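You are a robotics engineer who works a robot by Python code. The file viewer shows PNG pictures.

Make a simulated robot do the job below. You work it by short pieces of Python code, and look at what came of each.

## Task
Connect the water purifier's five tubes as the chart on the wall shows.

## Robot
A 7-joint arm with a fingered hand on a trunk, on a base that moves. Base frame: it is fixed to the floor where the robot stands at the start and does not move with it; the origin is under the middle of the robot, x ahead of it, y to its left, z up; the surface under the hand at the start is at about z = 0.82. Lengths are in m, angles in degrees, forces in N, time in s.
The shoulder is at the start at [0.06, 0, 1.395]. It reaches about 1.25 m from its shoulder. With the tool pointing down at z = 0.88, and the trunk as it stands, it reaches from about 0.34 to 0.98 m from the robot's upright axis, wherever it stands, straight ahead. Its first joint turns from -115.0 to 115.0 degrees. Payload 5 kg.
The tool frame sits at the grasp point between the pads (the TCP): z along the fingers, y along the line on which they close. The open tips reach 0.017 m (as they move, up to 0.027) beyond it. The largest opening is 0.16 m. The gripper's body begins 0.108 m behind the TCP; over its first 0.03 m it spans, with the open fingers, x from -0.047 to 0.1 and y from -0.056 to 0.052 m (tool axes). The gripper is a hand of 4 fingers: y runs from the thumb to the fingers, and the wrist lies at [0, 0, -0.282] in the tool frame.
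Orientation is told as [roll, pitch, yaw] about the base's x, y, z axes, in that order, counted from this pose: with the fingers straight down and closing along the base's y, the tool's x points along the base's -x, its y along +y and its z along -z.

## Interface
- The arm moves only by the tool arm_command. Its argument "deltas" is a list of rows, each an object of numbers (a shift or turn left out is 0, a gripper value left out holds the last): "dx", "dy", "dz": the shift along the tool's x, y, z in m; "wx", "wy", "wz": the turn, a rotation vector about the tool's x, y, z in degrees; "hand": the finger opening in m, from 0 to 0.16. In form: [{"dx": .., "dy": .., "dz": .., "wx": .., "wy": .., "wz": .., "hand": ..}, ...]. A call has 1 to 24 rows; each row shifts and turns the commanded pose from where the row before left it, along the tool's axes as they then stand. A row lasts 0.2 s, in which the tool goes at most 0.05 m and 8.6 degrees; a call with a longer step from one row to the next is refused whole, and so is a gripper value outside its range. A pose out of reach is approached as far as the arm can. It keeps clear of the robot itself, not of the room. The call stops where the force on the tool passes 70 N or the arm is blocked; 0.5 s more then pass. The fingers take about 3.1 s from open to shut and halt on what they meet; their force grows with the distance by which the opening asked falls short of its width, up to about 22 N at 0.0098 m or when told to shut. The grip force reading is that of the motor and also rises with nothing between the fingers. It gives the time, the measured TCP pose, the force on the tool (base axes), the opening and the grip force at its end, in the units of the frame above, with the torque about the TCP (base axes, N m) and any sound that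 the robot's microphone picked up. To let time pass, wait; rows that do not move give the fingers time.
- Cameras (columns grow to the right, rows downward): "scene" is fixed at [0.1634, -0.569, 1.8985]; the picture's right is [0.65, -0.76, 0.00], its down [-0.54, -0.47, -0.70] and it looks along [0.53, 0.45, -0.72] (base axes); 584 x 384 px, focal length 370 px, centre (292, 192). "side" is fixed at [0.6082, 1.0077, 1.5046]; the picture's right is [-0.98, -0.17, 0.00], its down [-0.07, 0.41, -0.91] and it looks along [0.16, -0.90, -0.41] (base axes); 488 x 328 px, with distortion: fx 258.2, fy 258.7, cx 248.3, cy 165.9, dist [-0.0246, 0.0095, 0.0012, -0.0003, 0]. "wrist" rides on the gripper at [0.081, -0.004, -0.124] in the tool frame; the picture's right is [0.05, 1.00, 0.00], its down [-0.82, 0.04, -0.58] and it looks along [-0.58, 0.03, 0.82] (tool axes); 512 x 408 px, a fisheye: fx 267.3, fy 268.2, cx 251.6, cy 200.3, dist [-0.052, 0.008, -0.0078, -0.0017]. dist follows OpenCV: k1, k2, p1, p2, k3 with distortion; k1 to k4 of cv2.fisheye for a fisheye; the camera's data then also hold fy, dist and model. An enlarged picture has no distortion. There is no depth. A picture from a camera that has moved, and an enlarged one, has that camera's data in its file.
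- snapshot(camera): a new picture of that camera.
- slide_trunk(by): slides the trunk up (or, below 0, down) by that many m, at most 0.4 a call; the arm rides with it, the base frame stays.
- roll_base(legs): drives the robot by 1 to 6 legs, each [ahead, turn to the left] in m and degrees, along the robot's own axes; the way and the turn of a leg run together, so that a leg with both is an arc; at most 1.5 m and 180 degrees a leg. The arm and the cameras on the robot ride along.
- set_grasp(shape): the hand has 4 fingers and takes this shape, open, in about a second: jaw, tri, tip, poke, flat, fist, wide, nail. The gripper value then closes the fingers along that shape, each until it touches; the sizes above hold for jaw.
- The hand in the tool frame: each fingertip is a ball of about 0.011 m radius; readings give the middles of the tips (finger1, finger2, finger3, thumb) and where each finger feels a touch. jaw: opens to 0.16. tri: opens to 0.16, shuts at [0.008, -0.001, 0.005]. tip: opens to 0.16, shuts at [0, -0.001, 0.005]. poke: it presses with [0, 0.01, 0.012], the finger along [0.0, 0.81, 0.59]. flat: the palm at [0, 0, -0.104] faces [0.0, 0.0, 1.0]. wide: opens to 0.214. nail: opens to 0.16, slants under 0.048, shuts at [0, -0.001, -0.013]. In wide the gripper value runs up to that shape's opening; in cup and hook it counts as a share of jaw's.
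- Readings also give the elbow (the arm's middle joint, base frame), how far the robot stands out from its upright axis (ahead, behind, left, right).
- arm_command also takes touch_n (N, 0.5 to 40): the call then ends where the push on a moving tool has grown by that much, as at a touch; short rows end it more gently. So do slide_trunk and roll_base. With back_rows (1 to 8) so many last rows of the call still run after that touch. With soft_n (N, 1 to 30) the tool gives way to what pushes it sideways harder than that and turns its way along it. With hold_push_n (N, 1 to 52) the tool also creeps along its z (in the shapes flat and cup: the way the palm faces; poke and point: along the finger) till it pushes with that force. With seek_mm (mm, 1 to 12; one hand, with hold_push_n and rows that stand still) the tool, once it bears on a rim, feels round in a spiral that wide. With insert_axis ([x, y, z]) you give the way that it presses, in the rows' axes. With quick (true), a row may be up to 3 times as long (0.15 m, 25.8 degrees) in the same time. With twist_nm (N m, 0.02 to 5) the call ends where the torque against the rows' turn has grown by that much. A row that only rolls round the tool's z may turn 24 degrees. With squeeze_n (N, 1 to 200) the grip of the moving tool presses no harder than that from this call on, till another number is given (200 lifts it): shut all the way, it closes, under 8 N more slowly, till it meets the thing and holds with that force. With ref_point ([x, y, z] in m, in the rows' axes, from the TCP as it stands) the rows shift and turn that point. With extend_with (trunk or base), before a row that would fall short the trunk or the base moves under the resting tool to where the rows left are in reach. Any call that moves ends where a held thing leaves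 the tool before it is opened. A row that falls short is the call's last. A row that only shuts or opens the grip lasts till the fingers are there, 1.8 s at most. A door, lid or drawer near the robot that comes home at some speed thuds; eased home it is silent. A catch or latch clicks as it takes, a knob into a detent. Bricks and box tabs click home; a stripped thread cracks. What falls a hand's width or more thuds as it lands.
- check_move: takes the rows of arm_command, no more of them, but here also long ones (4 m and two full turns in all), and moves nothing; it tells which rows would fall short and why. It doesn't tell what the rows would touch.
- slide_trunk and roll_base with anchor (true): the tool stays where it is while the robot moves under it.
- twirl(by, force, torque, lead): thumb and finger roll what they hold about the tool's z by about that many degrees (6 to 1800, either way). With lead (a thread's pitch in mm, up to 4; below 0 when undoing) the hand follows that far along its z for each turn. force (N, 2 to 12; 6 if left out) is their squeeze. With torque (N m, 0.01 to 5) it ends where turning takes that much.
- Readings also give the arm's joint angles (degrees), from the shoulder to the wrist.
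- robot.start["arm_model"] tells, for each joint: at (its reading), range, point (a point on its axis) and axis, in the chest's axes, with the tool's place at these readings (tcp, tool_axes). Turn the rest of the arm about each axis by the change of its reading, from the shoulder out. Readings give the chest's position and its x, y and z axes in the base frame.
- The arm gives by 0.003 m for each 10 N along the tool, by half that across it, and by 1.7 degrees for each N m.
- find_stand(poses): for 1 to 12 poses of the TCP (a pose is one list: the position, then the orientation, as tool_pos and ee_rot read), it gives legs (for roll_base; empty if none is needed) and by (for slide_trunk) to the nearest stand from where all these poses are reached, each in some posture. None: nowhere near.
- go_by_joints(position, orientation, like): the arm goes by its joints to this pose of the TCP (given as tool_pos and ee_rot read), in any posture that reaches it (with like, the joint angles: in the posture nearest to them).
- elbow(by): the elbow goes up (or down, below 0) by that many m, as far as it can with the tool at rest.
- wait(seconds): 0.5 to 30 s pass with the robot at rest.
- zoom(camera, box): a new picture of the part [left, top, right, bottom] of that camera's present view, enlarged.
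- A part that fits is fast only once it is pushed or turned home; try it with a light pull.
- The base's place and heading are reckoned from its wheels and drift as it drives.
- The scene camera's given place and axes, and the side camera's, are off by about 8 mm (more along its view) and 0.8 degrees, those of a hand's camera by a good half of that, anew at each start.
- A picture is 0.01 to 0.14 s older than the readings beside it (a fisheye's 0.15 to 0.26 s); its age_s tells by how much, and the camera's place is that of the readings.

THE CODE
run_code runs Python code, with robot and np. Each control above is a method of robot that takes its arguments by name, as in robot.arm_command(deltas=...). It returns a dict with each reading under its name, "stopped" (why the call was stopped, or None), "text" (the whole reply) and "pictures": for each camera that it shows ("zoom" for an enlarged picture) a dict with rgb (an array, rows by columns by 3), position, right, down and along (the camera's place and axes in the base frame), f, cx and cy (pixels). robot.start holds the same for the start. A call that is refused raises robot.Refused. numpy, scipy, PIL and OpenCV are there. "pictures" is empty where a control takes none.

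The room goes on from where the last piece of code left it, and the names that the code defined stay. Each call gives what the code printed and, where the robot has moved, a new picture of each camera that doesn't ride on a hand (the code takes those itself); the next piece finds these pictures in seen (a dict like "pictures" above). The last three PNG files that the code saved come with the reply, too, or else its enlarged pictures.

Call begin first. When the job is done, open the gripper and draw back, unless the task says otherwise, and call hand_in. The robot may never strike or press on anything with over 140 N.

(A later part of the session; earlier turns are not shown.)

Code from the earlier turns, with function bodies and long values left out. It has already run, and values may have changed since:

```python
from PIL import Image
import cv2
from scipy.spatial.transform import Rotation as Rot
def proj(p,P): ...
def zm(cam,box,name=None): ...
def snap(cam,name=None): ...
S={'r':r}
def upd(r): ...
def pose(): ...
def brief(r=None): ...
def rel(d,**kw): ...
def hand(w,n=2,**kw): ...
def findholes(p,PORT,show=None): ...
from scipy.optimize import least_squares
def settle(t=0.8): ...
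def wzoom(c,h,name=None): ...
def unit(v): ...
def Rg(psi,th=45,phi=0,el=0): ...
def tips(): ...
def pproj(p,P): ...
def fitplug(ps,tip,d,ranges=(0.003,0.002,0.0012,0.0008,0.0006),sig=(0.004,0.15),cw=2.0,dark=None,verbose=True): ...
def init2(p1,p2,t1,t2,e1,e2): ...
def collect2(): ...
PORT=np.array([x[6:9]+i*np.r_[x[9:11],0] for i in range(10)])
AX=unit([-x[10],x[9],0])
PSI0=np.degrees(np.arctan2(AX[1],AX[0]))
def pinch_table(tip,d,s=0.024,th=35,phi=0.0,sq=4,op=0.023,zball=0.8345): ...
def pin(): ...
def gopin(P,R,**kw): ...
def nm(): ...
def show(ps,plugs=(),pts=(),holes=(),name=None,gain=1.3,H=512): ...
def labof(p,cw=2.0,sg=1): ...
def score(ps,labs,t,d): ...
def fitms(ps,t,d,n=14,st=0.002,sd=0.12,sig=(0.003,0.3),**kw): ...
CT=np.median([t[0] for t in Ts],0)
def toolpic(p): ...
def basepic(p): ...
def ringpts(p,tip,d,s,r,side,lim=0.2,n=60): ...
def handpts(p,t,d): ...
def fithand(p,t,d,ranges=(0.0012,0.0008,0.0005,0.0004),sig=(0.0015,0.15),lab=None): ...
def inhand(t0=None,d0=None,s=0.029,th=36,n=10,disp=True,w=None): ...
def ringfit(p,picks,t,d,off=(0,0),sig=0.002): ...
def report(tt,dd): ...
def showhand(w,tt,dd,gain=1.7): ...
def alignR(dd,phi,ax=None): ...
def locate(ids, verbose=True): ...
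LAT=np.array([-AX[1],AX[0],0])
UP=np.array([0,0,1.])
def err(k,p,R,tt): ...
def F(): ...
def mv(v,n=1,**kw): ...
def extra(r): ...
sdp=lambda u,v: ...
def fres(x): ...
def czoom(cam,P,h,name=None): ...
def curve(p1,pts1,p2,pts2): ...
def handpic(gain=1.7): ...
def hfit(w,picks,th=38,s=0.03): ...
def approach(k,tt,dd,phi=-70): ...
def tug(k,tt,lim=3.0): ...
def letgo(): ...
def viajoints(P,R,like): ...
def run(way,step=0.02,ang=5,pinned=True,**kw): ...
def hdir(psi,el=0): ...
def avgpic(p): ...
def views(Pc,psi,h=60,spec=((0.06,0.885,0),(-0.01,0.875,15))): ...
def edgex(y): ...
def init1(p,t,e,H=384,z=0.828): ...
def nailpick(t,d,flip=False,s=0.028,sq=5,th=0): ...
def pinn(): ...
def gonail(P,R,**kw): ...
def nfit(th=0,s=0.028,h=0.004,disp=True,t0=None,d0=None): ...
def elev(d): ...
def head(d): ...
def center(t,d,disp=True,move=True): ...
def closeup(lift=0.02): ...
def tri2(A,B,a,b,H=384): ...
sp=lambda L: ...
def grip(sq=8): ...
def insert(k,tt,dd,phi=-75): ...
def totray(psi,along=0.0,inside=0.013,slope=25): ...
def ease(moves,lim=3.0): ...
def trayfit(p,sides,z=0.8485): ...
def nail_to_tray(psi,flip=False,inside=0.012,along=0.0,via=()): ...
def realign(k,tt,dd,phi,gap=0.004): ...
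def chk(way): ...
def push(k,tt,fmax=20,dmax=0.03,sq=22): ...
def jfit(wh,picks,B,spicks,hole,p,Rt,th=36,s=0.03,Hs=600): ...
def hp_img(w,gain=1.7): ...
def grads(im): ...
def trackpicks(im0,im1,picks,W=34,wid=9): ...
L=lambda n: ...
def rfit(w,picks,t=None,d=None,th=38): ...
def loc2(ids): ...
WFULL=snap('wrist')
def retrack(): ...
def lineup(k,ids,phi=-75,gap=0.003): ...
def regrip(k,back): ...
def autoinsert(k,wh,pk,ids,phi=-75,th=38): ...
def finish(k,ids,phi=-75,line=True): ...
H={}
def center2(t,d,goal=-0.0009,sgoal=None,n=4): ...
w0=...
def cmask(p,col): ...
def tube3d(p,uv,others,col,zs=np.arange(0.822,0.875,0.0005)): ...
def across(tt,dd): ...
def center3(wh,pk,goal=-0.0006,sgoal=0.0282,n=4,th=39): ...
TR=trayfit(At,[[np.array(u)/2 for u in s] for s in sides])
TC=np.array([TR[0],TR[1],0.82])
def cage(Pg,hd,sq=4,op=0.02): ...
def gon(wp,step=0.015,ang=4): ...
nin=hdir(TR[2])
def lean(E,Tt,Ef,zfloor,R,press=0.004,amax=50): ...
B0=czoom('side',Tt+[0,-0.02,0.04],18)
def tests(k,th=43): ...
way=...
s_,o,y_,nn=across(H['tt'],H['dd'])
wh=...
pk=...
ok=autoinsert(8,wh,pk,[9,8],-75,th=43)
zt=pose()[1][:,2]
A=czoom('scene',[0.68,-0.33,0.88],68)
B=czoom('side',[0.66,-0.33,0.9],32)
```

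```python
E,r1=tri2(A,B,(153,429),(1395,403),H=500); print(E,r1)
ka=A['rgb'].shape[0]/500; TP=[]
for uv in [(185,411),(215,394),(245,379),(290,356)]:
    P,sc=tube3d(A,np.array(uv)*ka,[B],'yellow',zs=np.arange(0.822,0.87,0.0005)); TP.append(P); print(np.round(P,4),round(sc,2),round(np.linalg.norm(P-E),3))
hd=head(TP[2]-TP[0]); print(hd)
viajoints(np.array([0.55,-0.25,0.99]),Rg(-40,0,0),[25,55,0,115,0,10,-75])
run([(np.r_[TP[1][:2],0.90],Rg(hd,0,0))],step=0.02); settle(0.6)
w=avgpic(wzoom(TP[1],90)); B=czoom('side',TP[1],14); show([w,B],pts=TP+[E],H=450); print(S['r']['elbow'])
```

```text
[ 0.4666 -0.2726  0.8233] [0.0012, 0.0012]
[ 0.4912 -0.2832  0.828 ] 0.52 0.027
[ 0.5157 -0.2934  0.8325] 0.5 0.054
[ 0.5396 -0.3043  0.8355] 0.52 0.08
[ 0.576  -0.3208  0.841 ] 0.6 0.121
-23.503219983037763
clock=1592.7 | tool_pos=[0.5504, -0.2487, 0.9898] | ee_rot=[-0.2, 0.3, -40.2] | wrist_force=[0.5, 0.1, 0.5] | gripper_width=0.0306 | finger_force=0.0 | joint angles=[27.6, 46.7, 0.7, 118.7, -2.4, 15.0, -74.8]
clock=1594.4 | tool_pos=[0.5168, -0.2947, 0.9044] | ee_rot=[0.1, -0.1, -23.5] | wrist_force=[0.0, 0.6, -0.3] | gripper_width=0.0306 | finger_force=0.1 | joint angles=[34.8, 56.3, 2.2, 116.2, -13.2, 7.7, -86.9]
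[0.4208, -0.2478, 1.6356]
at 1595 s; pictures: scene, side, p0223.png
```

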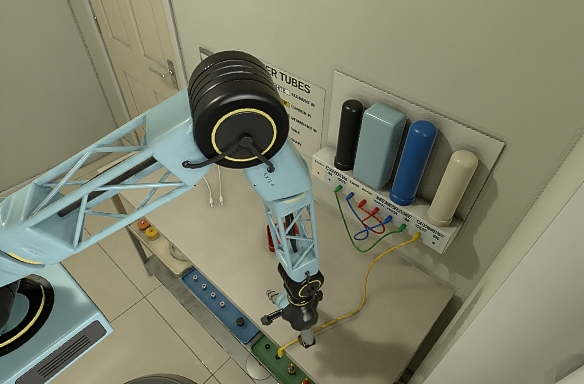

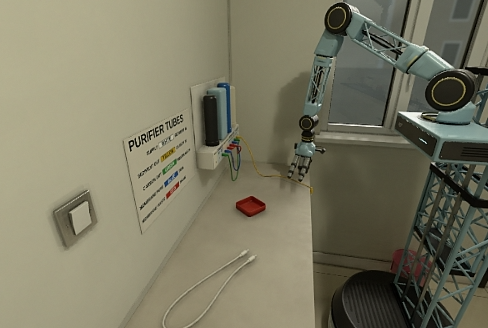

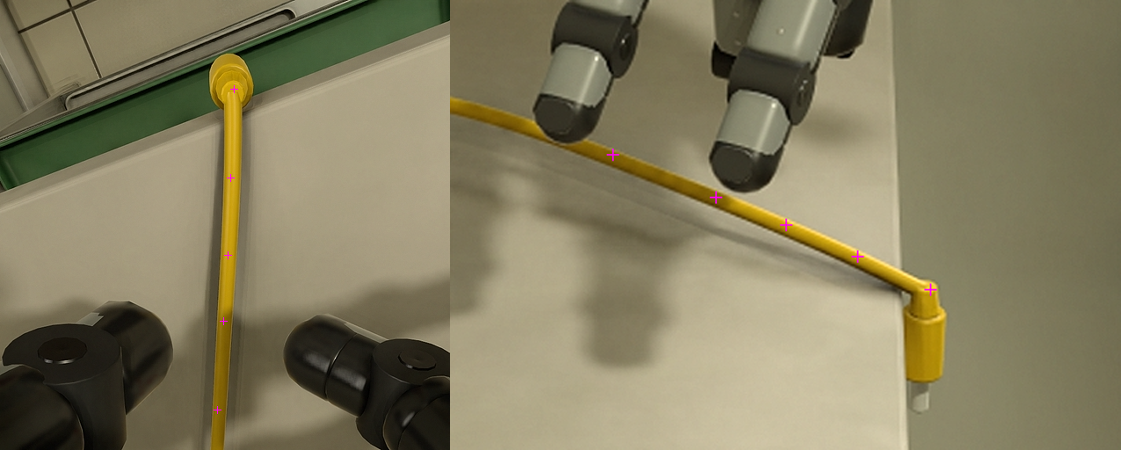

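```python
Pg=TP[1]*0.45+TP[2]*0.55; R2=Rg(-24,0,4,3)
upd(robot.set_grasp(shape='nail')); hand(0.022,2)
gonail(Pg+[0,0,0.03],R2,step=0.012,quiet=True); gonail(Pg+[0,0,0.007],R2,step=0.005,touch_n=3,quiet=True); settle(0.5)
w1=avgpic(wzoom(Pg,50))
hand(0.0,2,squeeze_n=4); brief()
w2=wzoom([252,185],70)
rel([-0.004,0.002,0.03],step=0.008,quiet=True); rel([0,0,0.05],step=0.01,quiet=True); settle(0.8); brief()
show([w1,w2,czoom('side',pinn()+[-0.02,0.0,-0.03],18)],H=384)
```

```text
clock=1604.8 | tool_pos=[0.53, -0.298, 0.828] | ee_rot=[4.2, -3.6, -24.0] | wrist_force=[0.1, 0.4, 0.5] | mean force=[0.13, 0.29, -0.02] | gripper_width=0.0 | finger_force=4.3 | joint angles=[40.0, 65.4, 5.7, 111.3, -15.4, 0.9, -88.5]
clock=1608.8 | tool_pos=[0.5257, -0.2977, 0.908] | ee_rot=[4.2, -3.6, -24.0] | wrist_force=[-0.2, -0.1, -0.4] | mean force=[0.12, -0.18, -0.3] | gripper_width=0.0 | finger_force=3.8 | joint angles=[41.7, 56.2, 7.6, 116.8, -16.1, 4.9, -87.7]
at 1609 s; pictures: scene, side, p0224.png
```

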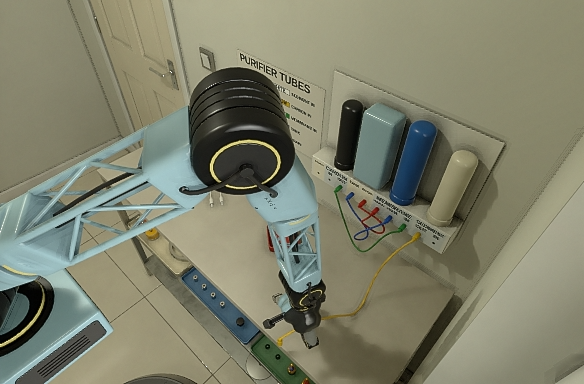

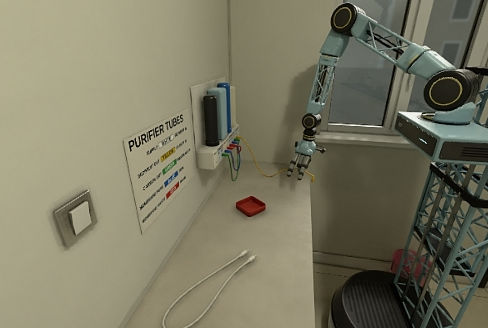

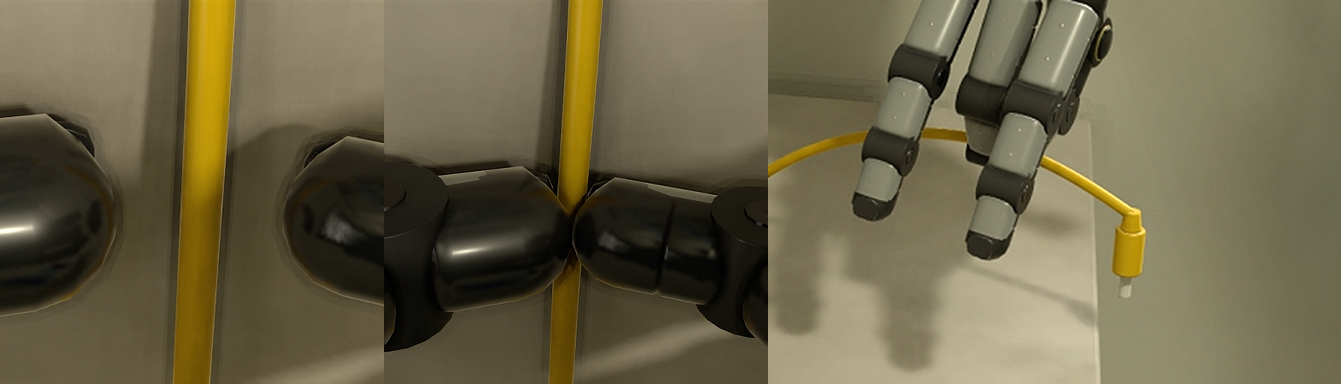

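```python
Ef=TC-nin*(0.0535-0.023)-hdir(TR[2]+90)*0.004; Tt=Ef+hdir(38)*0.034
R2=Rg(-85,0,4,-6)
gon([([0.56,-0.25,0.945],Rg(-35,0,4,-3)),([0.66,-0.13,0.945],Rg(-65,0,4,-6)),([0.78,-0.075,0.945],R2),([0.77,-0.08,0.935],R2)],step=0.015); settle(1.5)
Bq=czoom('side',Tt+[0,-0.02,0.06],18); wq=avgpic(wzoom(Tt+[0,0,0.06],80)); Aq=czoom('scene',[0.78,-0.2,0.9],60)
show([Bq,wq],pts=[np.r_[Tt[:2],0.823]],H=450); show([Aq],H=450)
```

```text
clock=1616.7 | tool_pos=[0.7704, -0.0791, 0.9219] | ee_rot=[4.1, 6.1, -84.9] | wrist_force=[-1.3, -0.3, -0.3] | gripper_width=0.0 | finger_force=3.9 | joint angles=[7.2, 61.6, -2.5, 92.2, 21.8, 25.1, -32.8]
at 1619 s; pictures: scene, side, p0225.png, p0226.png
```

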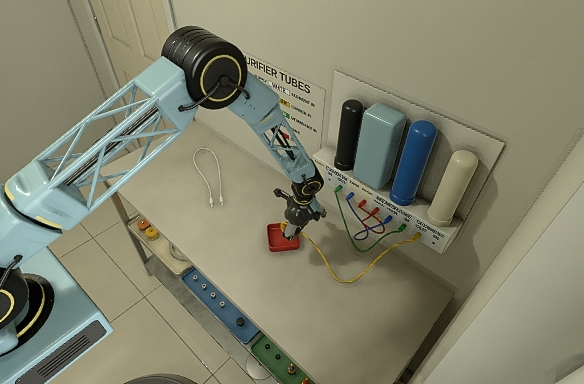

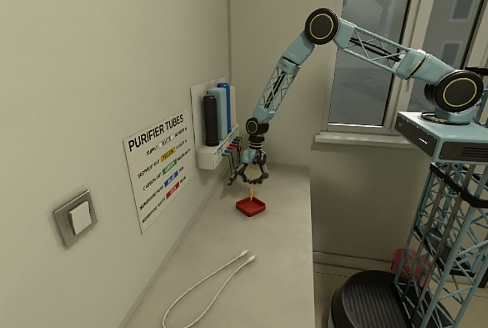

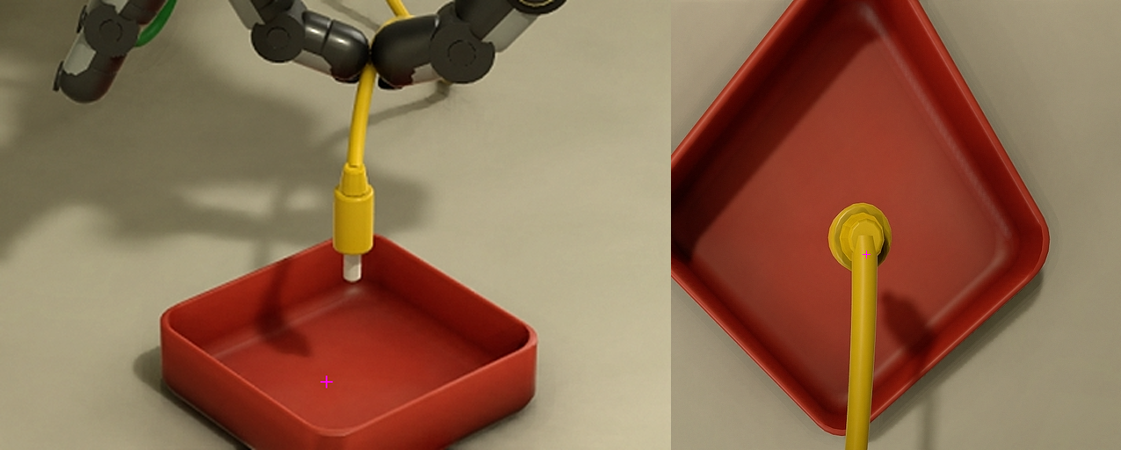

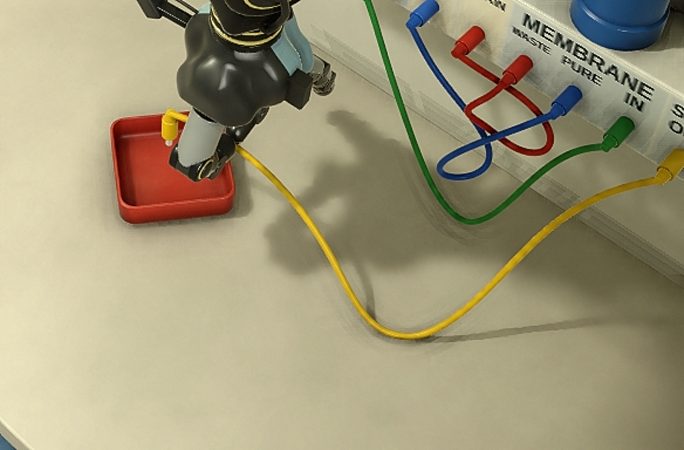

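```python
E,r1=tri2(Bq,wq,(355,169),(864,236),H=450); print(E,r1,E-pinn())
lean(E,Tt,Ef,0.8235,R2,amax=47)
print(pinn()); settle(0.3); B00=czoom('side',Tt+[0,-0.02,0.04],18)
rel([0,-0.003,0.852-pinn()[2]],step=0.005,quiet=True,touch_n=2.5); settle(0.5); B0=czoom('side',Tt+[0,-0.02,0.04],18); w0=avgpic(wzoom(Tt+[-0.02,-0.02,0.03],80))
show([B00,B0,w0],pts=[np.r_[Ef[:2],0.858]],H=400)
```

```text
[ 0.7646 -0.0122  0.919 ] [0.0001, 0.0001] [-0.0051  0.0678 -0.0152]
clock=1629.5 | tool_pos=[0.7555, -0.1046, 0.854] | ee_rot=[4.2, 5.7, -84.9] | wrist_force=[0.5, -0.3, -0.6] | mean force=[0.02, -0.26, -0.2] | gripper_width=0.0 | finger_force=4.0 | joint angles=[10.7, 67.6, -0.6, 90.6, 20.9, 20.5, -35.3]
[ 0.7537 -0.106   0.8668]
Traceback (most recent call last):
  File "code197", line 3, in <module>
    print(pinn()); settle(0.3); B00=czoom('side',Tt+[0,-0.02,0.04],18)
                   ~~~~~~^^^^^
  File "code12", line 5, in settle
    def settle(t=0.8): return upd(robot.wait(seconds=t))
                                  ~~~~~~~~~~^^^^^^^^^^^
Refused: 0.3 is not a number from 0.5 to 30
at 1629 s; pictures: scene, side
```

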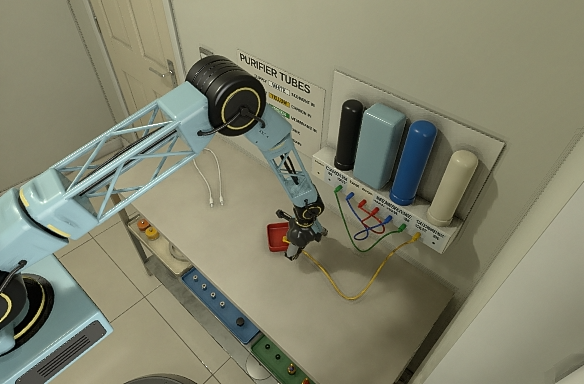

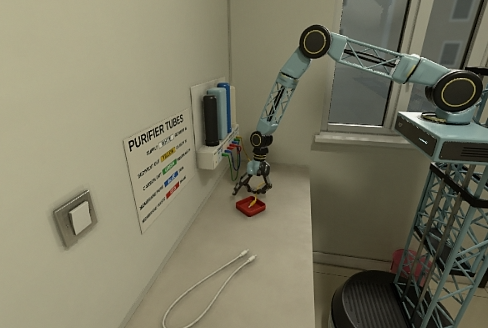

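```python
B00=czoom('side',Tt+[0,-0.02,0.04],18)
rel([0,-0.001,0.852-pinn()[2]],step=0.005,quiet=True,touch_n=2.5); settle(0.5); B0=czoom('side',Tt+[0,-0.02,0.04],18)
hand(0.008,1); hand(0.02,1); settle(0.7); rel([0,0,0.055],step=0.01,quiet=True)
upd(robot.set_grasp(shape='tip')); hand(0.05,1); settle(0.5)
Pc=np.array([0.757,-0.025,0.84])
B=czoom('side',Pc,16); w=avgpic(wzoom(Pc,70)); show([B00,B0],H=384); show([B,w],H=450)
```

```text
at 1640 s; pictures: scene, side, p0227.png, p0228.png
```

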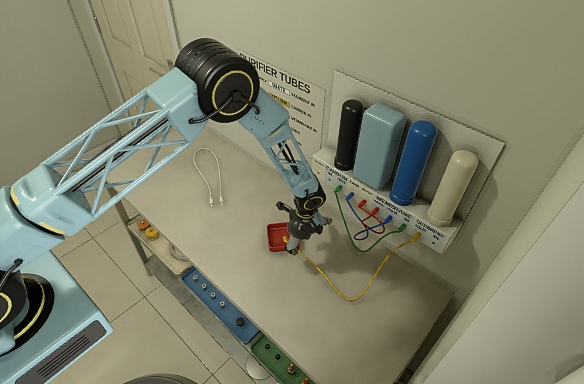

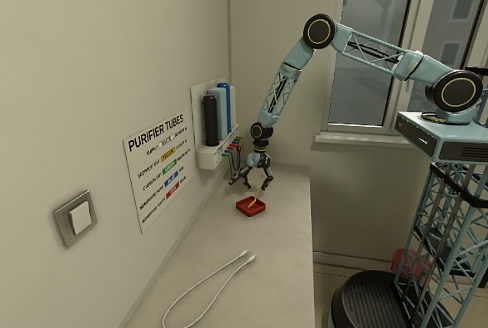

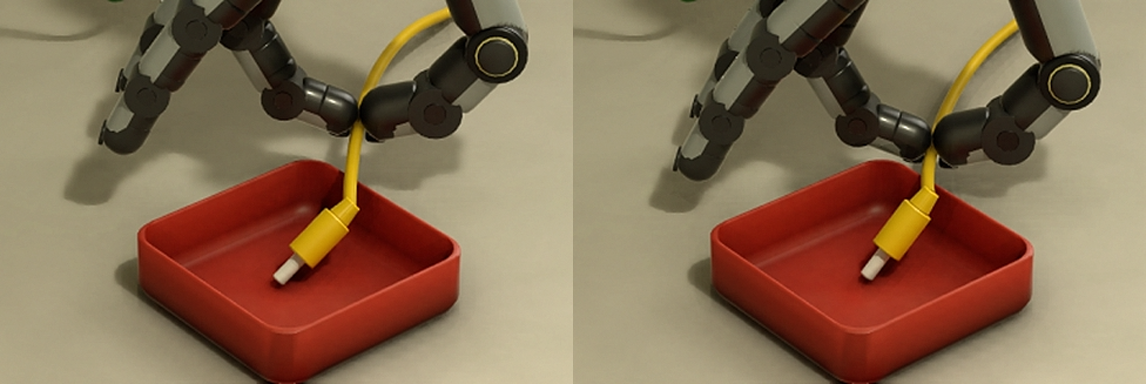

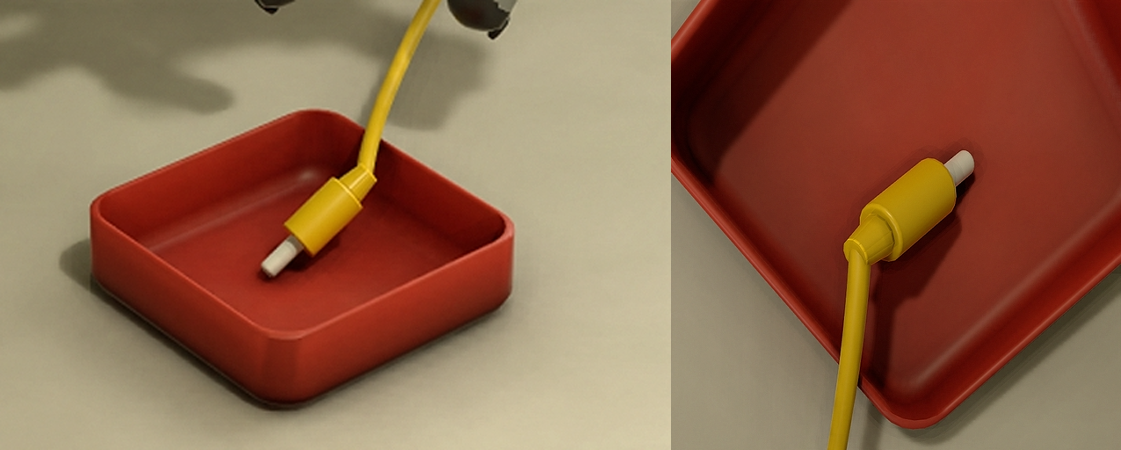

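```python
t0,r1=tri2(B,w,(267,274),(965,158),H=450); e0,r2=tri2(B,w,(367,170),(857,251),H=450); print(t0,r1,e0,r2,np.linalg.norm(t0-e0))
d0=unit(t0-e0); t,d=fitms([w,B],t0,d0,n=6,st=0.001,sd=0.04); show([B,w],[(t,d)],H=384)
G=t-d*0.028; R=Rg(head(d),42,0,elev(d)); print(G)
run([(np.array([0.74,-0.05,0.94]),Rg(-40,0,0)),(np.r_[G[:2],0.90],R)],step=0.02); hand(0.025,2)
gopin(G+[0,0,0.02],R,step=0.008,quiet=True); gopin(G,R,step=0.004,touch_n=2.5,quiet=True); brief()
tt,dd=center2(t,d,goal=-0.0006,sgoal=0.0282,n=3); wh=handpic(1.5)
way=[(pin()+[0,0,0.05],Rg(32,42,0,-32)),(np.array([0.78,-0.04,0.95]),Rg(5,42,-12,-26)),(np.array([0.81,-0.05,1.01]),Rg(-5,42,-52,-12)),(PORT[1]-AX*0.046,Rg(PSI0,41,-75))]
chk(way+tests(1,41)); print(S['r']['elbow'])
```

```text
[ 0.778  -0.0112  0.8271] [0.0, 0.0] [ 0.7482 -0.0384  0.8548] [0.0001, 0.0001] 0.04888453870293984
scores [np.float64(0.99), np.float64(0.99), np.float64(0.99), np.float64(0.99), np.float64(0.99)] tip [ 0.7784 -0.0119  0.8281] d [ 0.6292  0.5594 -0.5396] heading 41.6 elev -32.7
[ 0.7608 -0.0276  0.8432]
clock=1646.4 | tool_pos=[0.7604, -0.0273, 0.9046] | ee_rot=[0.2, -9.4, 41.9] | wrist_force=[-0.2, 0.3, 0.2] | gripper_width=0.05 | finger_force=0.0 | joint angles=[19.4, 63.7, 19.1, 96.9, -32.6, 17.7, -112.3]
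clock=1651.0 | tool_pos=[0.7602, -0.0277, 0.847] | ee_rot=[-0.3, -9.3, 41.7] | wrist_force=[0.5, -0.4, 0.0] | gripper_width=0.0248 | finger_force=0.1 | joint angles=[17.3, 68.9, 16.5, 93.9, -33.9, 14.4, -111.1]
scores [np.float64(0.89), np.float64(0.89), np.float64(0.89), np.float64(0.89), np.float64(0.89)] tip [-0.0164 -0.0017  0.02  ] d [-0.7322  0.0031  0.6811] heading 179.8 elev 42.9
s 0.0263 across 0.93 mm, y -0.69 mm
scores [np.float64(0.89), np.float64(0.89), np.float64(0.89), np.float64(0.89), np.float64(0.89)] tip [-0.0175 -0.0002  0.0197] d [-0.7293  0.0043  0.6842] heading 179.7 elev 43.2
s 0.0275 across 0.00 mm, y 0.80 mm
scores [np.float64(0.88), np.float64(0.88), np.float64(0.88), np.float64(0.88), np.float64(0.88)] tip [-0.0174 -0.0003  0.0198] d [-0.7284  0.0037  0.6852] heading 179.7 elev 43.2
s 0.0275 across 0.02 mm, y 0.76 mm
9 every row is in reach
fingertips at the last pose, as now bent (base frame): [[0.9, -0.05, 0.918], [0.921, -0.069, 1.022], [0.94, -0.008, 0.935], [0.912, -0.08, 1.068]]
[0.5212, -0.1333, 1.5371]
at 1654 s; pictures: scene, side, p0229.png, p0230.png, p0231.png
```

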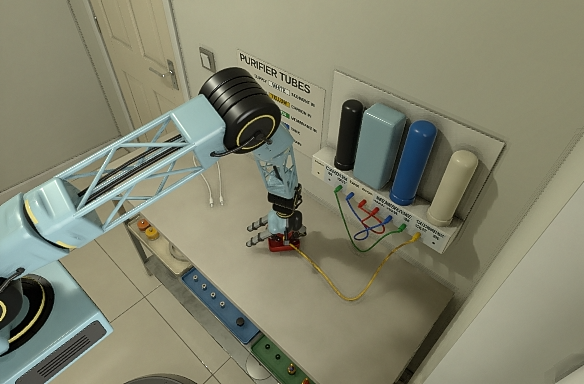

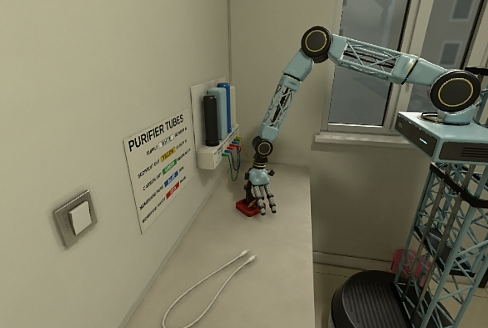

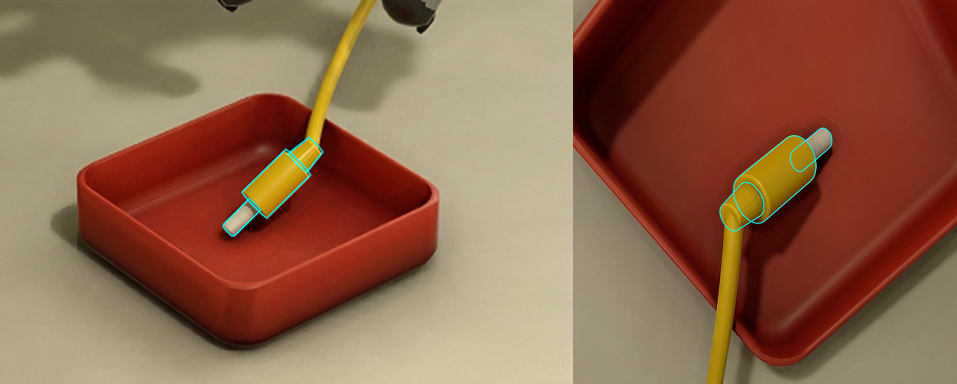

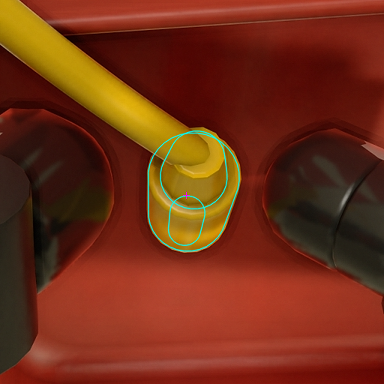

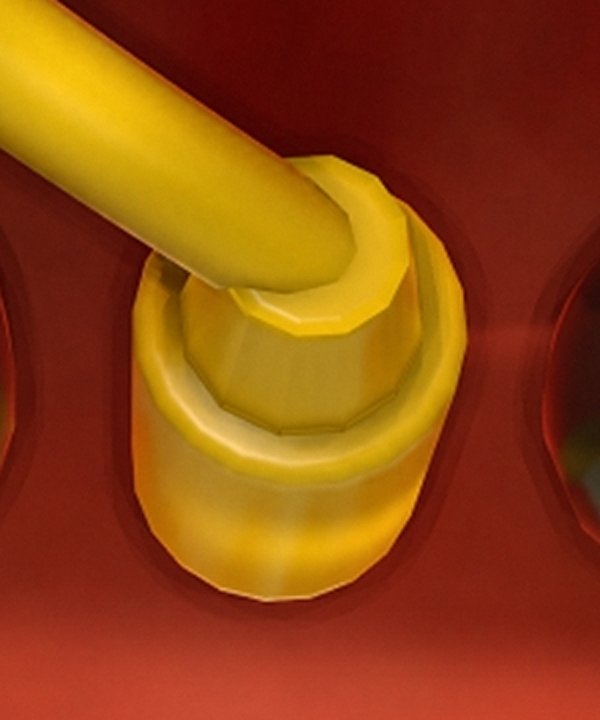

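```python
pk={'front':[(133,460),(137,495),(155,540),(187,572),(225,593),(270,601),(313,598),(352,582),(388,552)],'rear':[(152,254),(136,295),(134,340),(152,395),(195,448),(255,479),(320,485),(385,463),(440,412),(465,345),(461,285),(436,230),(408,200)],'boot':[(288,159),(330,155),(376,176),(404,215),(410,264),(388,308),(348,333),(298,336),(255,317),(231,292)]}
center3(wh,pk,goal=-0.0007,sgoal=0.0285,th=42)
s_,o,y_,nn=across(H['tt'],H['dd'])
if abs(o+0.0007)<0.0006 and 0.0265<s_<0.0305 and grip(8):
    run(way,step=0.024,ang=7); settle(0.5)
    wh=handpic(1.5); show([czoom('scene',[0.85,-0.15,0.98],60)],H=450)
```

```text
rms px 1.6071015986131116
tip [-0.0209 -0.0001  0.0237] theta 41.4 yaw 0.0 s 0.0280 off [0.0001 0.0009 0.0001]
s 0.0280 across 0.14 y 0.85
{'front': ([-20, 13], 0.95), 'rear': ([-23, 16], 0.91), 'boot': ([-25, 17], 0.88)} t 1654.6
rms px 1.6225627169024492
tip [-0.0217 -0.0011  0.0234] theta 41.4 yaw 0.0 s 0.0284 off [-0.0003 -0.0001 -0.0004]
s 0.0284 across -0.50 y -0.13
grip 1656.8 0.0109 8.0 [None, [-0.0007, 0.0079, 0.0049], None, [0.0012, -0.0069, 0.0054]]
clock=1664.3 | tool_pos=[0.8796, -0.0697, 1.0435] | ee_rot=[-79.0, -9.9, 38.2] | wrist_force=[-0.3, -0.6, 0.1] | gripper_width=0.0109 | finger_force=7.9 | joint angles=[-56.6, 99.5, -64.6, 93.6, -46.5, 15.4, -18.8]
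    touch [None, [-0.0005, 0.0073, 0.0058], None, [0.001, -0.0072, 0.0052]]
at 1665 s; pictures: scene, side, p0232.png, p0233.png
```

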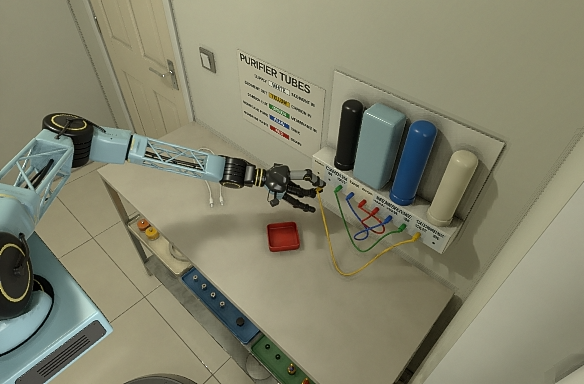

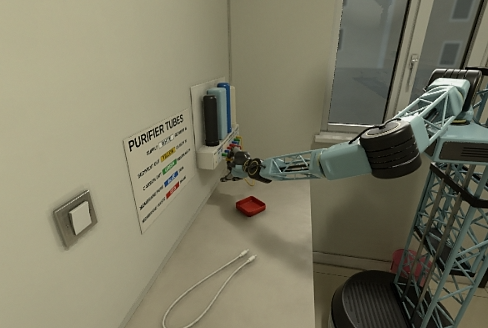

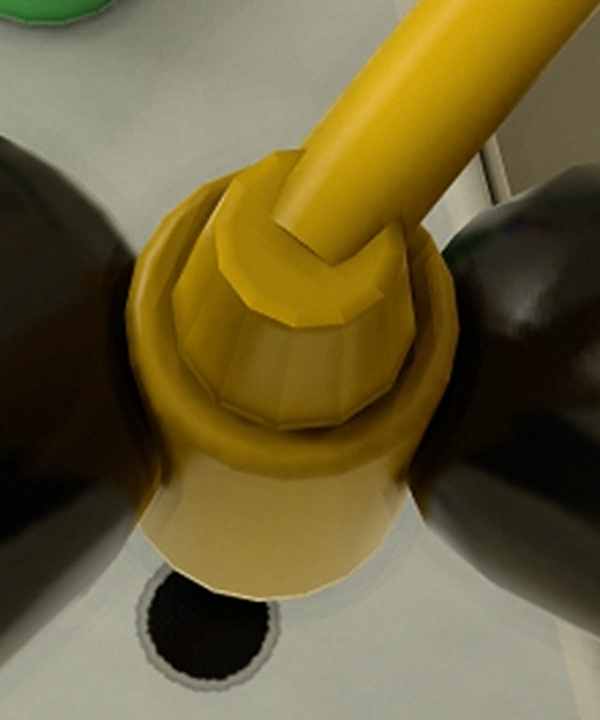

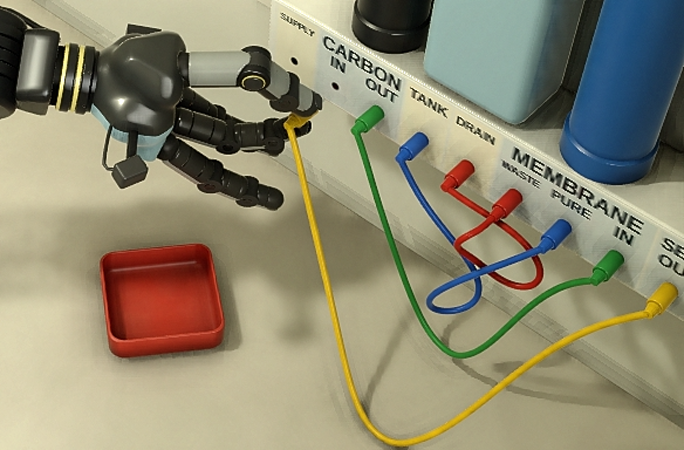

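```python
pk={'front':[(138,520),(150,545),(180,573),(220,593),(262,600),(305,596),(345,577),(380,548)],'rear':[(235,174),(200,187),(163,222),(136,268),(127,320),(140,378),(195,442),(250,471),(315,476),(378,455),(432,408),(458,335),(452,275),(425,232)],'boot':[(303,149),(273,153),(233,181),(215,225),(222,272),(253,310),(297,327),(345,324),(385,297),(407,255)]}
ok=autoinsert(1,wh,pk,[0,1],-75,th=41); print(ok); brief()
show([H['last'],czoom('side',PORT[1]-AX*0.015,14),czoom('scene',PORT[1]-AX*0.05,40)],H=384)
```

```text
rms px 1.375402191625829
tip [-0.0218 -0.0009  0.0246] theta 40.6 yaw -0.8 s 0.0293 off [0.0004 0.0005 0.0005]
{'front': ([0, 0], 0.89), 'rear': ([1, -1], 0.91), 'boot': ([1, -1], 0.88)} t 1666.6
rms px 1.3519381458179698
tip [-0.0219 -0.0009  0.0246] theta 40.5 yaw -0.9 s 0.0294 off [0.0005 0.0005 0.0005]
holes [0] corr mm [ 0.  -0.3  0.5]
tip err mm [-1.3 -0.2 -1.1] axis err [ 0.5 -0.2] [ 0.3  0.2 -0.4]
cmd 0.7 depth 0.9 [-0.1 -0.6  0.2] 
cmd 2.7 depth 1.3 [-0.4 -0.3  0.2] 
cmd 4.7 depth 4.0 [-1.1 -0.2  0. ] 
cmd 6.7 depth 6.3 [-3.5  0.2  0.6] 
cmd 8.7 depth 5.3 [-4.9  0.2 -0.3] 
cmd 10.7 depth 7.3 [-3.1 -0.2  0.7] 
regrip 0.0093 [ 0.5 -0.4 -0.2] depth 0.008654468890651162
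cmd 10.7 depth 10.3 [-3.4  0.4 -0.2] 
cmd 12.7 depth 11.5 [-6.2  0.9  0.3] 
cmd 14.7 depth 11.7 [-9.3  0.6  0.6] 
cmd 15.7 depth 12.1 [-10.1   1.3   0.1] 
cmd 16.7 depth 12.1 [-11.3   1.2   0.4] 
cmd 17.7 depth 12.8 [-13.7   0.9   1. ] 
cmd 18.7 depth 13.1 [-14.6   0.9   0.8] 
cmd 19.7 depth 15.4 [-11.    0.9   1.5] 
cmd 20.7 depth 17.6 [-11.7   1.4   0.8] ['heard: snap']
cmd 21.7 depth 17.1 [-12.1   1.1   1.4] 
cmd 22.7 depth 17.4 [-15.3   0.5   1.6] 
tug: depth before 17.4, under pull 16.4 [3.3 1.  0.1] []
relaxed [-0.7  1.1  0.6]
True
clock=1694.7 | tool_pos=[0.873, -0.0487, 1.0537] | ee_rot=[-78.0, -8.9, 38.7] | wrist_force=[0.4, -0.1, 0.4] | gripper_width=0.0321 | finger_force=0.1 | joint angles=[-58.2, 96.9, -63.4, 95.0, -47.1, 16.0, -20.8]
at 1695 s; pictures: scene, side, p0234.png
```

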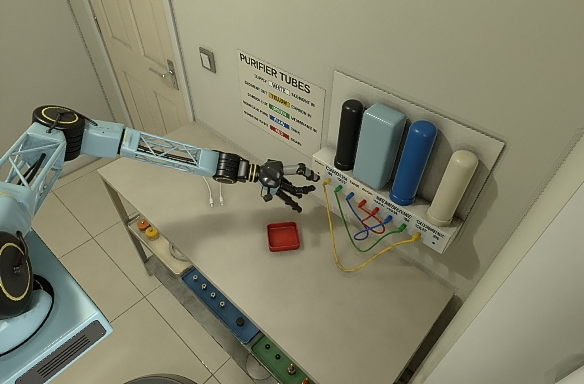

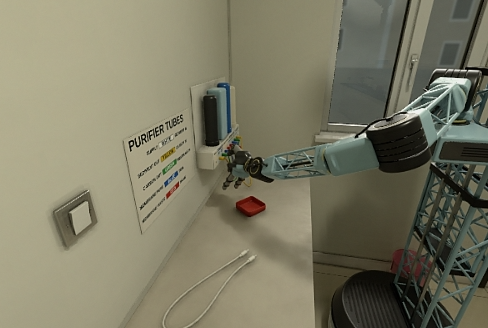

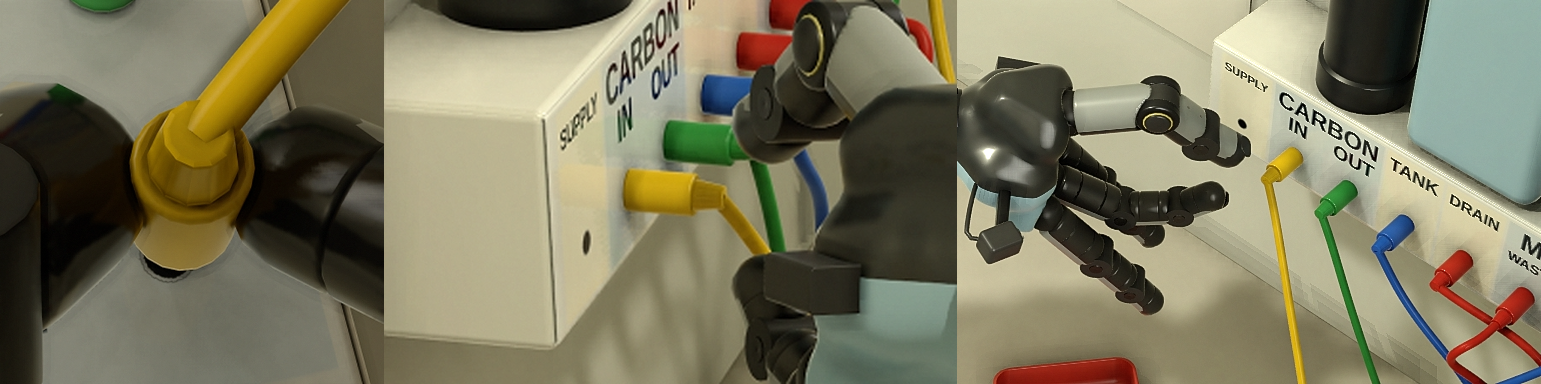

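```python
hand(0.024,1)
run([(PORT[0]-AX*0.05,Rg(PSI0,42,-75))],step=0.01); gopin(PORT[0]-AX*0.033,Rg(PSI0,42,-75),step=0.006,quiet=True); settle(0.6)
p,Rt,n=loc2([0]); wf=toolpic(snap('wrist'))
def facept(k,lat,up): return PORT[k]+LAT*lat+UP*up
pts=[Rt.T@(facept(0,a,b)-p) for a in (-0.1,-0.075,-0.05,-0.025,0,0.02) for b in (0.025,0.05)]
im=np.clip(np.asarray(wf['rgb'])*1.4,0,255).astype(np.uint8); im=cv2.resize(im,None,fx=2,fy=2)
for q in pts: u=proj(wf,q); cv2.circle(im,(int(u[0]*2),int(u[1]*2)),3,(255,0,255),-1)
Image.fromarray(im).save(nm())
```

```text
clock=1697.0 | tool_pos=[0.8752, -0.0221, 1.0455] | ee_rot=[-78.5, -10.0, 38.9] | wrist_force=[0.3, -1.3, -0.2] | gripper_width=0.0231 | finger_force=0.1 | joint angles=[-58.9, 96.7, -62.1, 93.0, -46.1, 19.0, -20.8]
holes [0] corr mm [ 0.1  0.8 -0.9]
at 1699 s; pictures: scene, side, p0235.png
```

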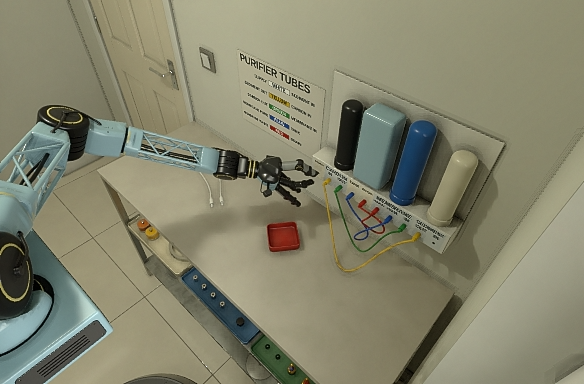

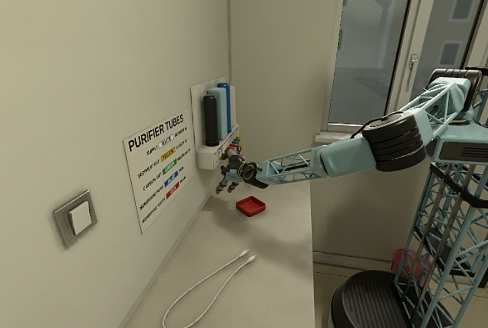

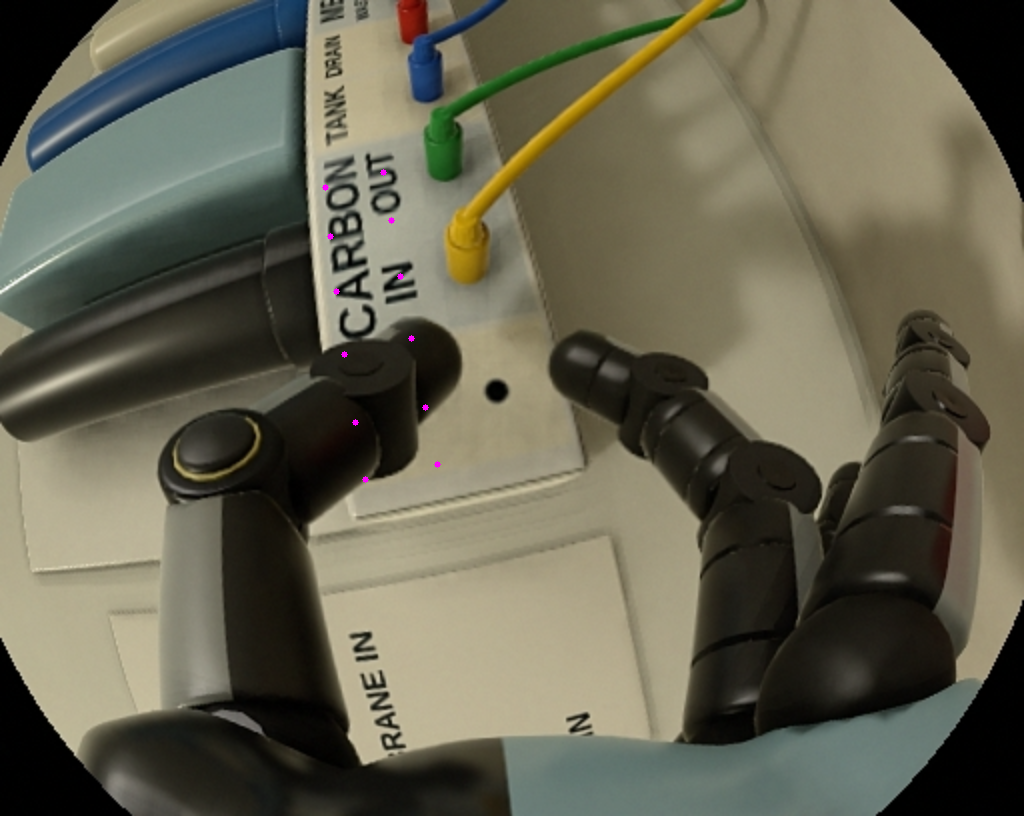

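```python
RES=0.0002; LM={}
def rect(z,p,R,C,half):
    g=np.arange(-half,half+RES/2,RES); a,b=np.meshgrid(g,g); P=C+a[...,None]*LAT+b[...,None]*UP
    uv=pproj(z,(P-p)@R).astype(np.float32); im=cv2.cvtColor(np.asarray(z['rgb']).astype(np.uint8),cv2.COLOR_RGB2GRAY).astype(np.float32)
    o=np.log(cv2.remap(cv2.GaussianBlur(im,(0,0),1.2),uv[...,0],uv[...,1],cv2.INTER_LINEAR,borderMode=cv2.BORDER_REPLICATE)+10)
    return o-cv2.GaussianBlur(o,(0,0),8)
def lmzoom(C):
    u=proj(basepic(WFULL),C); return toolpic(zm('wrist',[u[0]-35,u[1]-35,u[0]+35,u[1]+35]))
def store(name,C,p,R,half=0.009):
    n=int(round(0.003/RES)); LM[name]=(C,half,rect(lmzoom(C),p,R,C,half+0.003)[n:-n,n:-n].copy())
loc_holes=loc2
def loc2(ids):
    if not isinstance(ids[0],str): return loc_holes(ids)
    p0,Rn=pose(); ob=[]; qs=[]
    for name in ids:
        C,half,T=LM[name]; z=lmzoom(C); I=rect(z,p0,Rn,C,half+0.004); c=cv2.matchTemplate(I,T,cv2.TM_CCOEFF_NORMED)
        iy,ix=np.unravel_index(np.argmax(c),c.shape); qs.append(round(float(c.max()),2))
        if c.max()<0.6 or not(0<ix<c.shape[1]-1 and 0<iy<c.shape[0]-1): continue
        sub=lambda a,b,e:0.5*(a-e)/(a-2*b+e); m=(c.shape[0]-1)/2
        sx=ix+sub(*c[iy,ix-1:ix+2])-m; sy=iy+sub(*c[iy-1:iy+2,ix])-m
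        ob.append((C,pproj(z,Rn.T@(C+LAT*sx*RES+UP*sy*RES-p0)),z))
    def f(x):
        R=Rot.from_rotvec(x[3:]).as_matrix()@Rn; p=p0+x[:3]
        return np.r_[np.concatenate([(pproj(z,R.T@(C-p))-uv)/1.5 for C,uv,z in ob]+[np.zeros(0)]),x[:3]/0.0008,x[3:]/0.003]
    x=least_squares(f,np.zeros(6),x_scale=0.001,loss='soft_l1').x
    print('marks',qs,len(ob),'corr mm',np.round(x[:3]*1000,1))
    return p0+x[:3],Rot.from_rotvec(x[3:]).as_matrix()@Rn,len(ob)
def holeerr(k,p,R):
    u=proj(basepic(WFULL),PORT[k]); z=zm('wrist',[u[0]-35,u[1]-35,u[0]+35,u[1]+35]); h=findholes(basepic(z),PORT[k:k+1])
    if 0 not in h: return None
    z=toolpic(z); return (pproj(z,R.T@(PORT[k]-p))-h[0][0])/z['f']*np.linalg.norm(PORT[k]-p-R@CT)*1000
store('in1',facept(0,-0.048,0.025),p,Rt); store('cornerL',facept(0,0.026,-0.019),p,Rt,0.007)
Image.fromarray(np.hstack([cv2.resize(np.clip(128+LM[n][2]*150,0,255).astype(np.uint8),(300,300)) for n in ('in1','cornerL')])).save(nm())
for th,ph,el,off in [(38,-75,-3,[-0.002,0.001,0.001]),(46,-78,3,[0.001,-0.001,-0.002]),(42,-75,0,[0,0,0])]:
    gopin(PORT[0]-AX*0.033+off,Rg(PSI0,th,ph,el),step=0.005,ang=3,quiet=True); settle(0.6)
    p,Rt,n=loc2(['in1','cornerL']); print('hole miss mm',holeerr(0,p,Rt))
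Ah=czoom('scene',[0.8,0.38,0.83],50); Bh=czoom('side',[0.8,0.38,0.83],50); show([Ah,Bh],H=500)
```

```text
marks [0.99, 0.93] 2 corr mm [ 0.9 -0.9 -1.3]
hole miss mm [-0.0192  0.0624]
marks [0.98, 0.93] 2 corr mm [-0.2  1.1 -1.1]
hole miss mm [0.1413 0.0327]
marks [1.0, 0.97] 2 corr mm [ 0.2 -0.9 -0.6]
hole miss mm [0.0594 0.0398]
at 1704 s; pictures: scene, side, p0236.png, p0237.png
```

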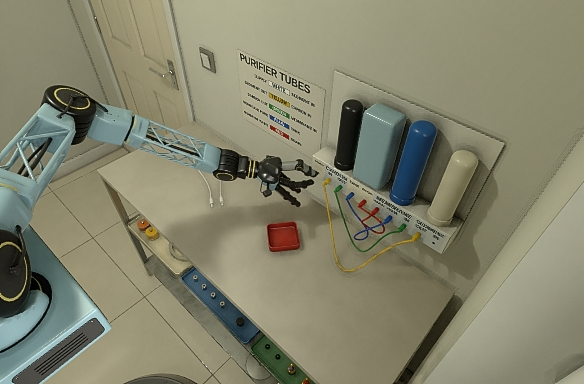

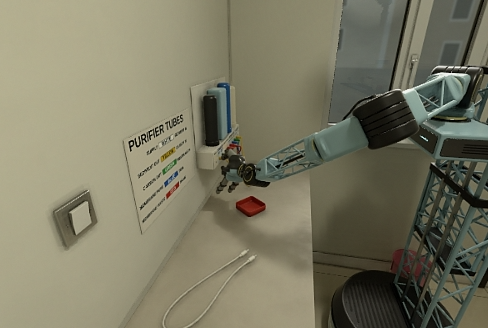

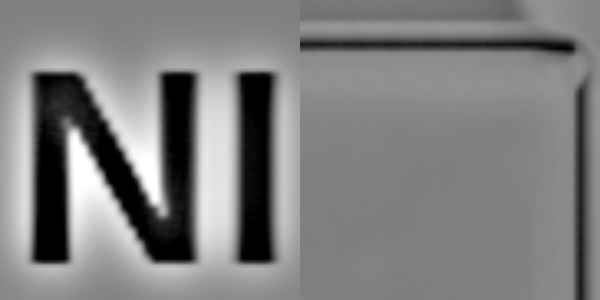

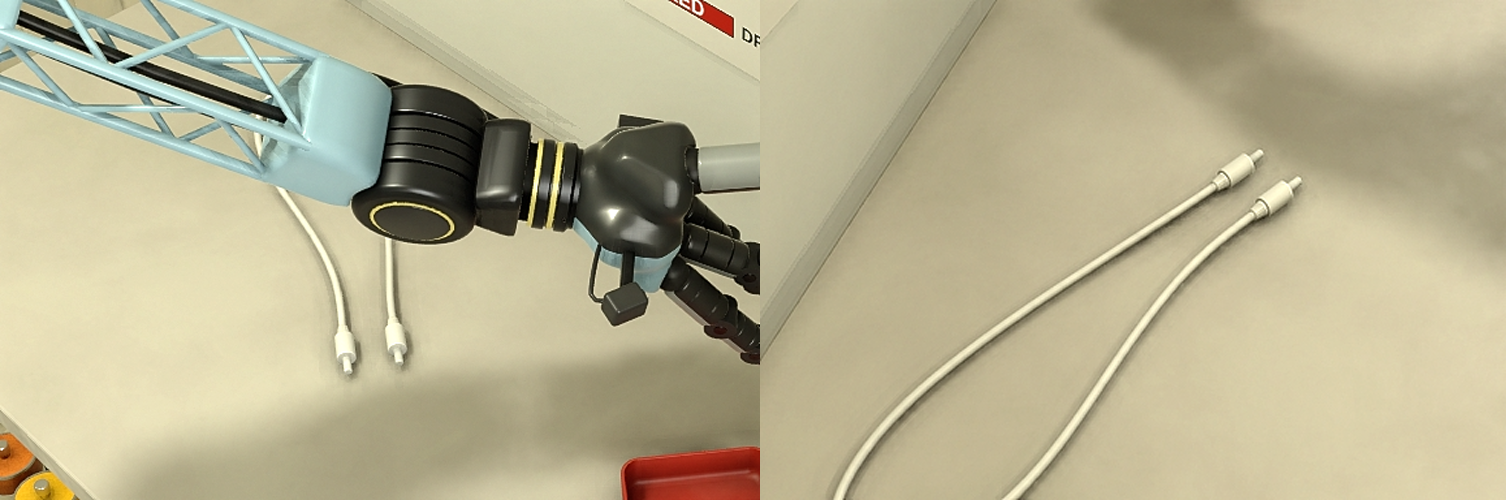

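```python
R9=Rg(PSI0,46,-75)
run([(PORT[0]-AX*0.10+[0,0,0.01],Rg(PSI0,42,-75)),(np.array([0.72,-0.1,1.10]),Rg(PSI0,42,-75)),(np.array([0.72,-0.45,1.10]),R9),(PORT[9]-AX*0.17,R9)],step=0.025)
print(S['r']['elbow'])
ease([AX*0.07,AX*0.04,AX*0.027],lim=3.0); brief()
```

```text
clock=1712.3 | tool_pos=[0.7429, -0.4489, 1.0458] | ee_rot=[-79.4, -10.7, 43.1] | wrist_force=[0.8, 0.7, -0.3] | gripper_width=0.0231 | finger_force=0.0 | joint angles=[-18.4, 90.9, -53.3, 109.5, -150.5, 52.2, 65.6]
[0.5452, 0.1261, 1.3622]
[ 0.817 -0.453  1.045] [-0.   0.2  0.1] None
[ 0.858 -0.454  1.046] [ 0.4 -0.5 -0.3] None
[ 0.882 -0.456  1.044] [ 0.2 -0.   0.1] None
clock=1720.0 | tool_pos=[0.879, -0.4526, 1.044] | ee_rot=[-79.3, -10.7, 43.1] | wrist_force=[-1.1, 0.1, -0.4] | mean force=[0.21, -0.04, 0.11] | gripper_width=0.0231 | finger_force=0.0 | joint angles=[-16.3, 91.5, -56.4, 91.0, -145.7, 36.7, 56.9]
at 1720 s; pictures: scene, side, p0238.png
```

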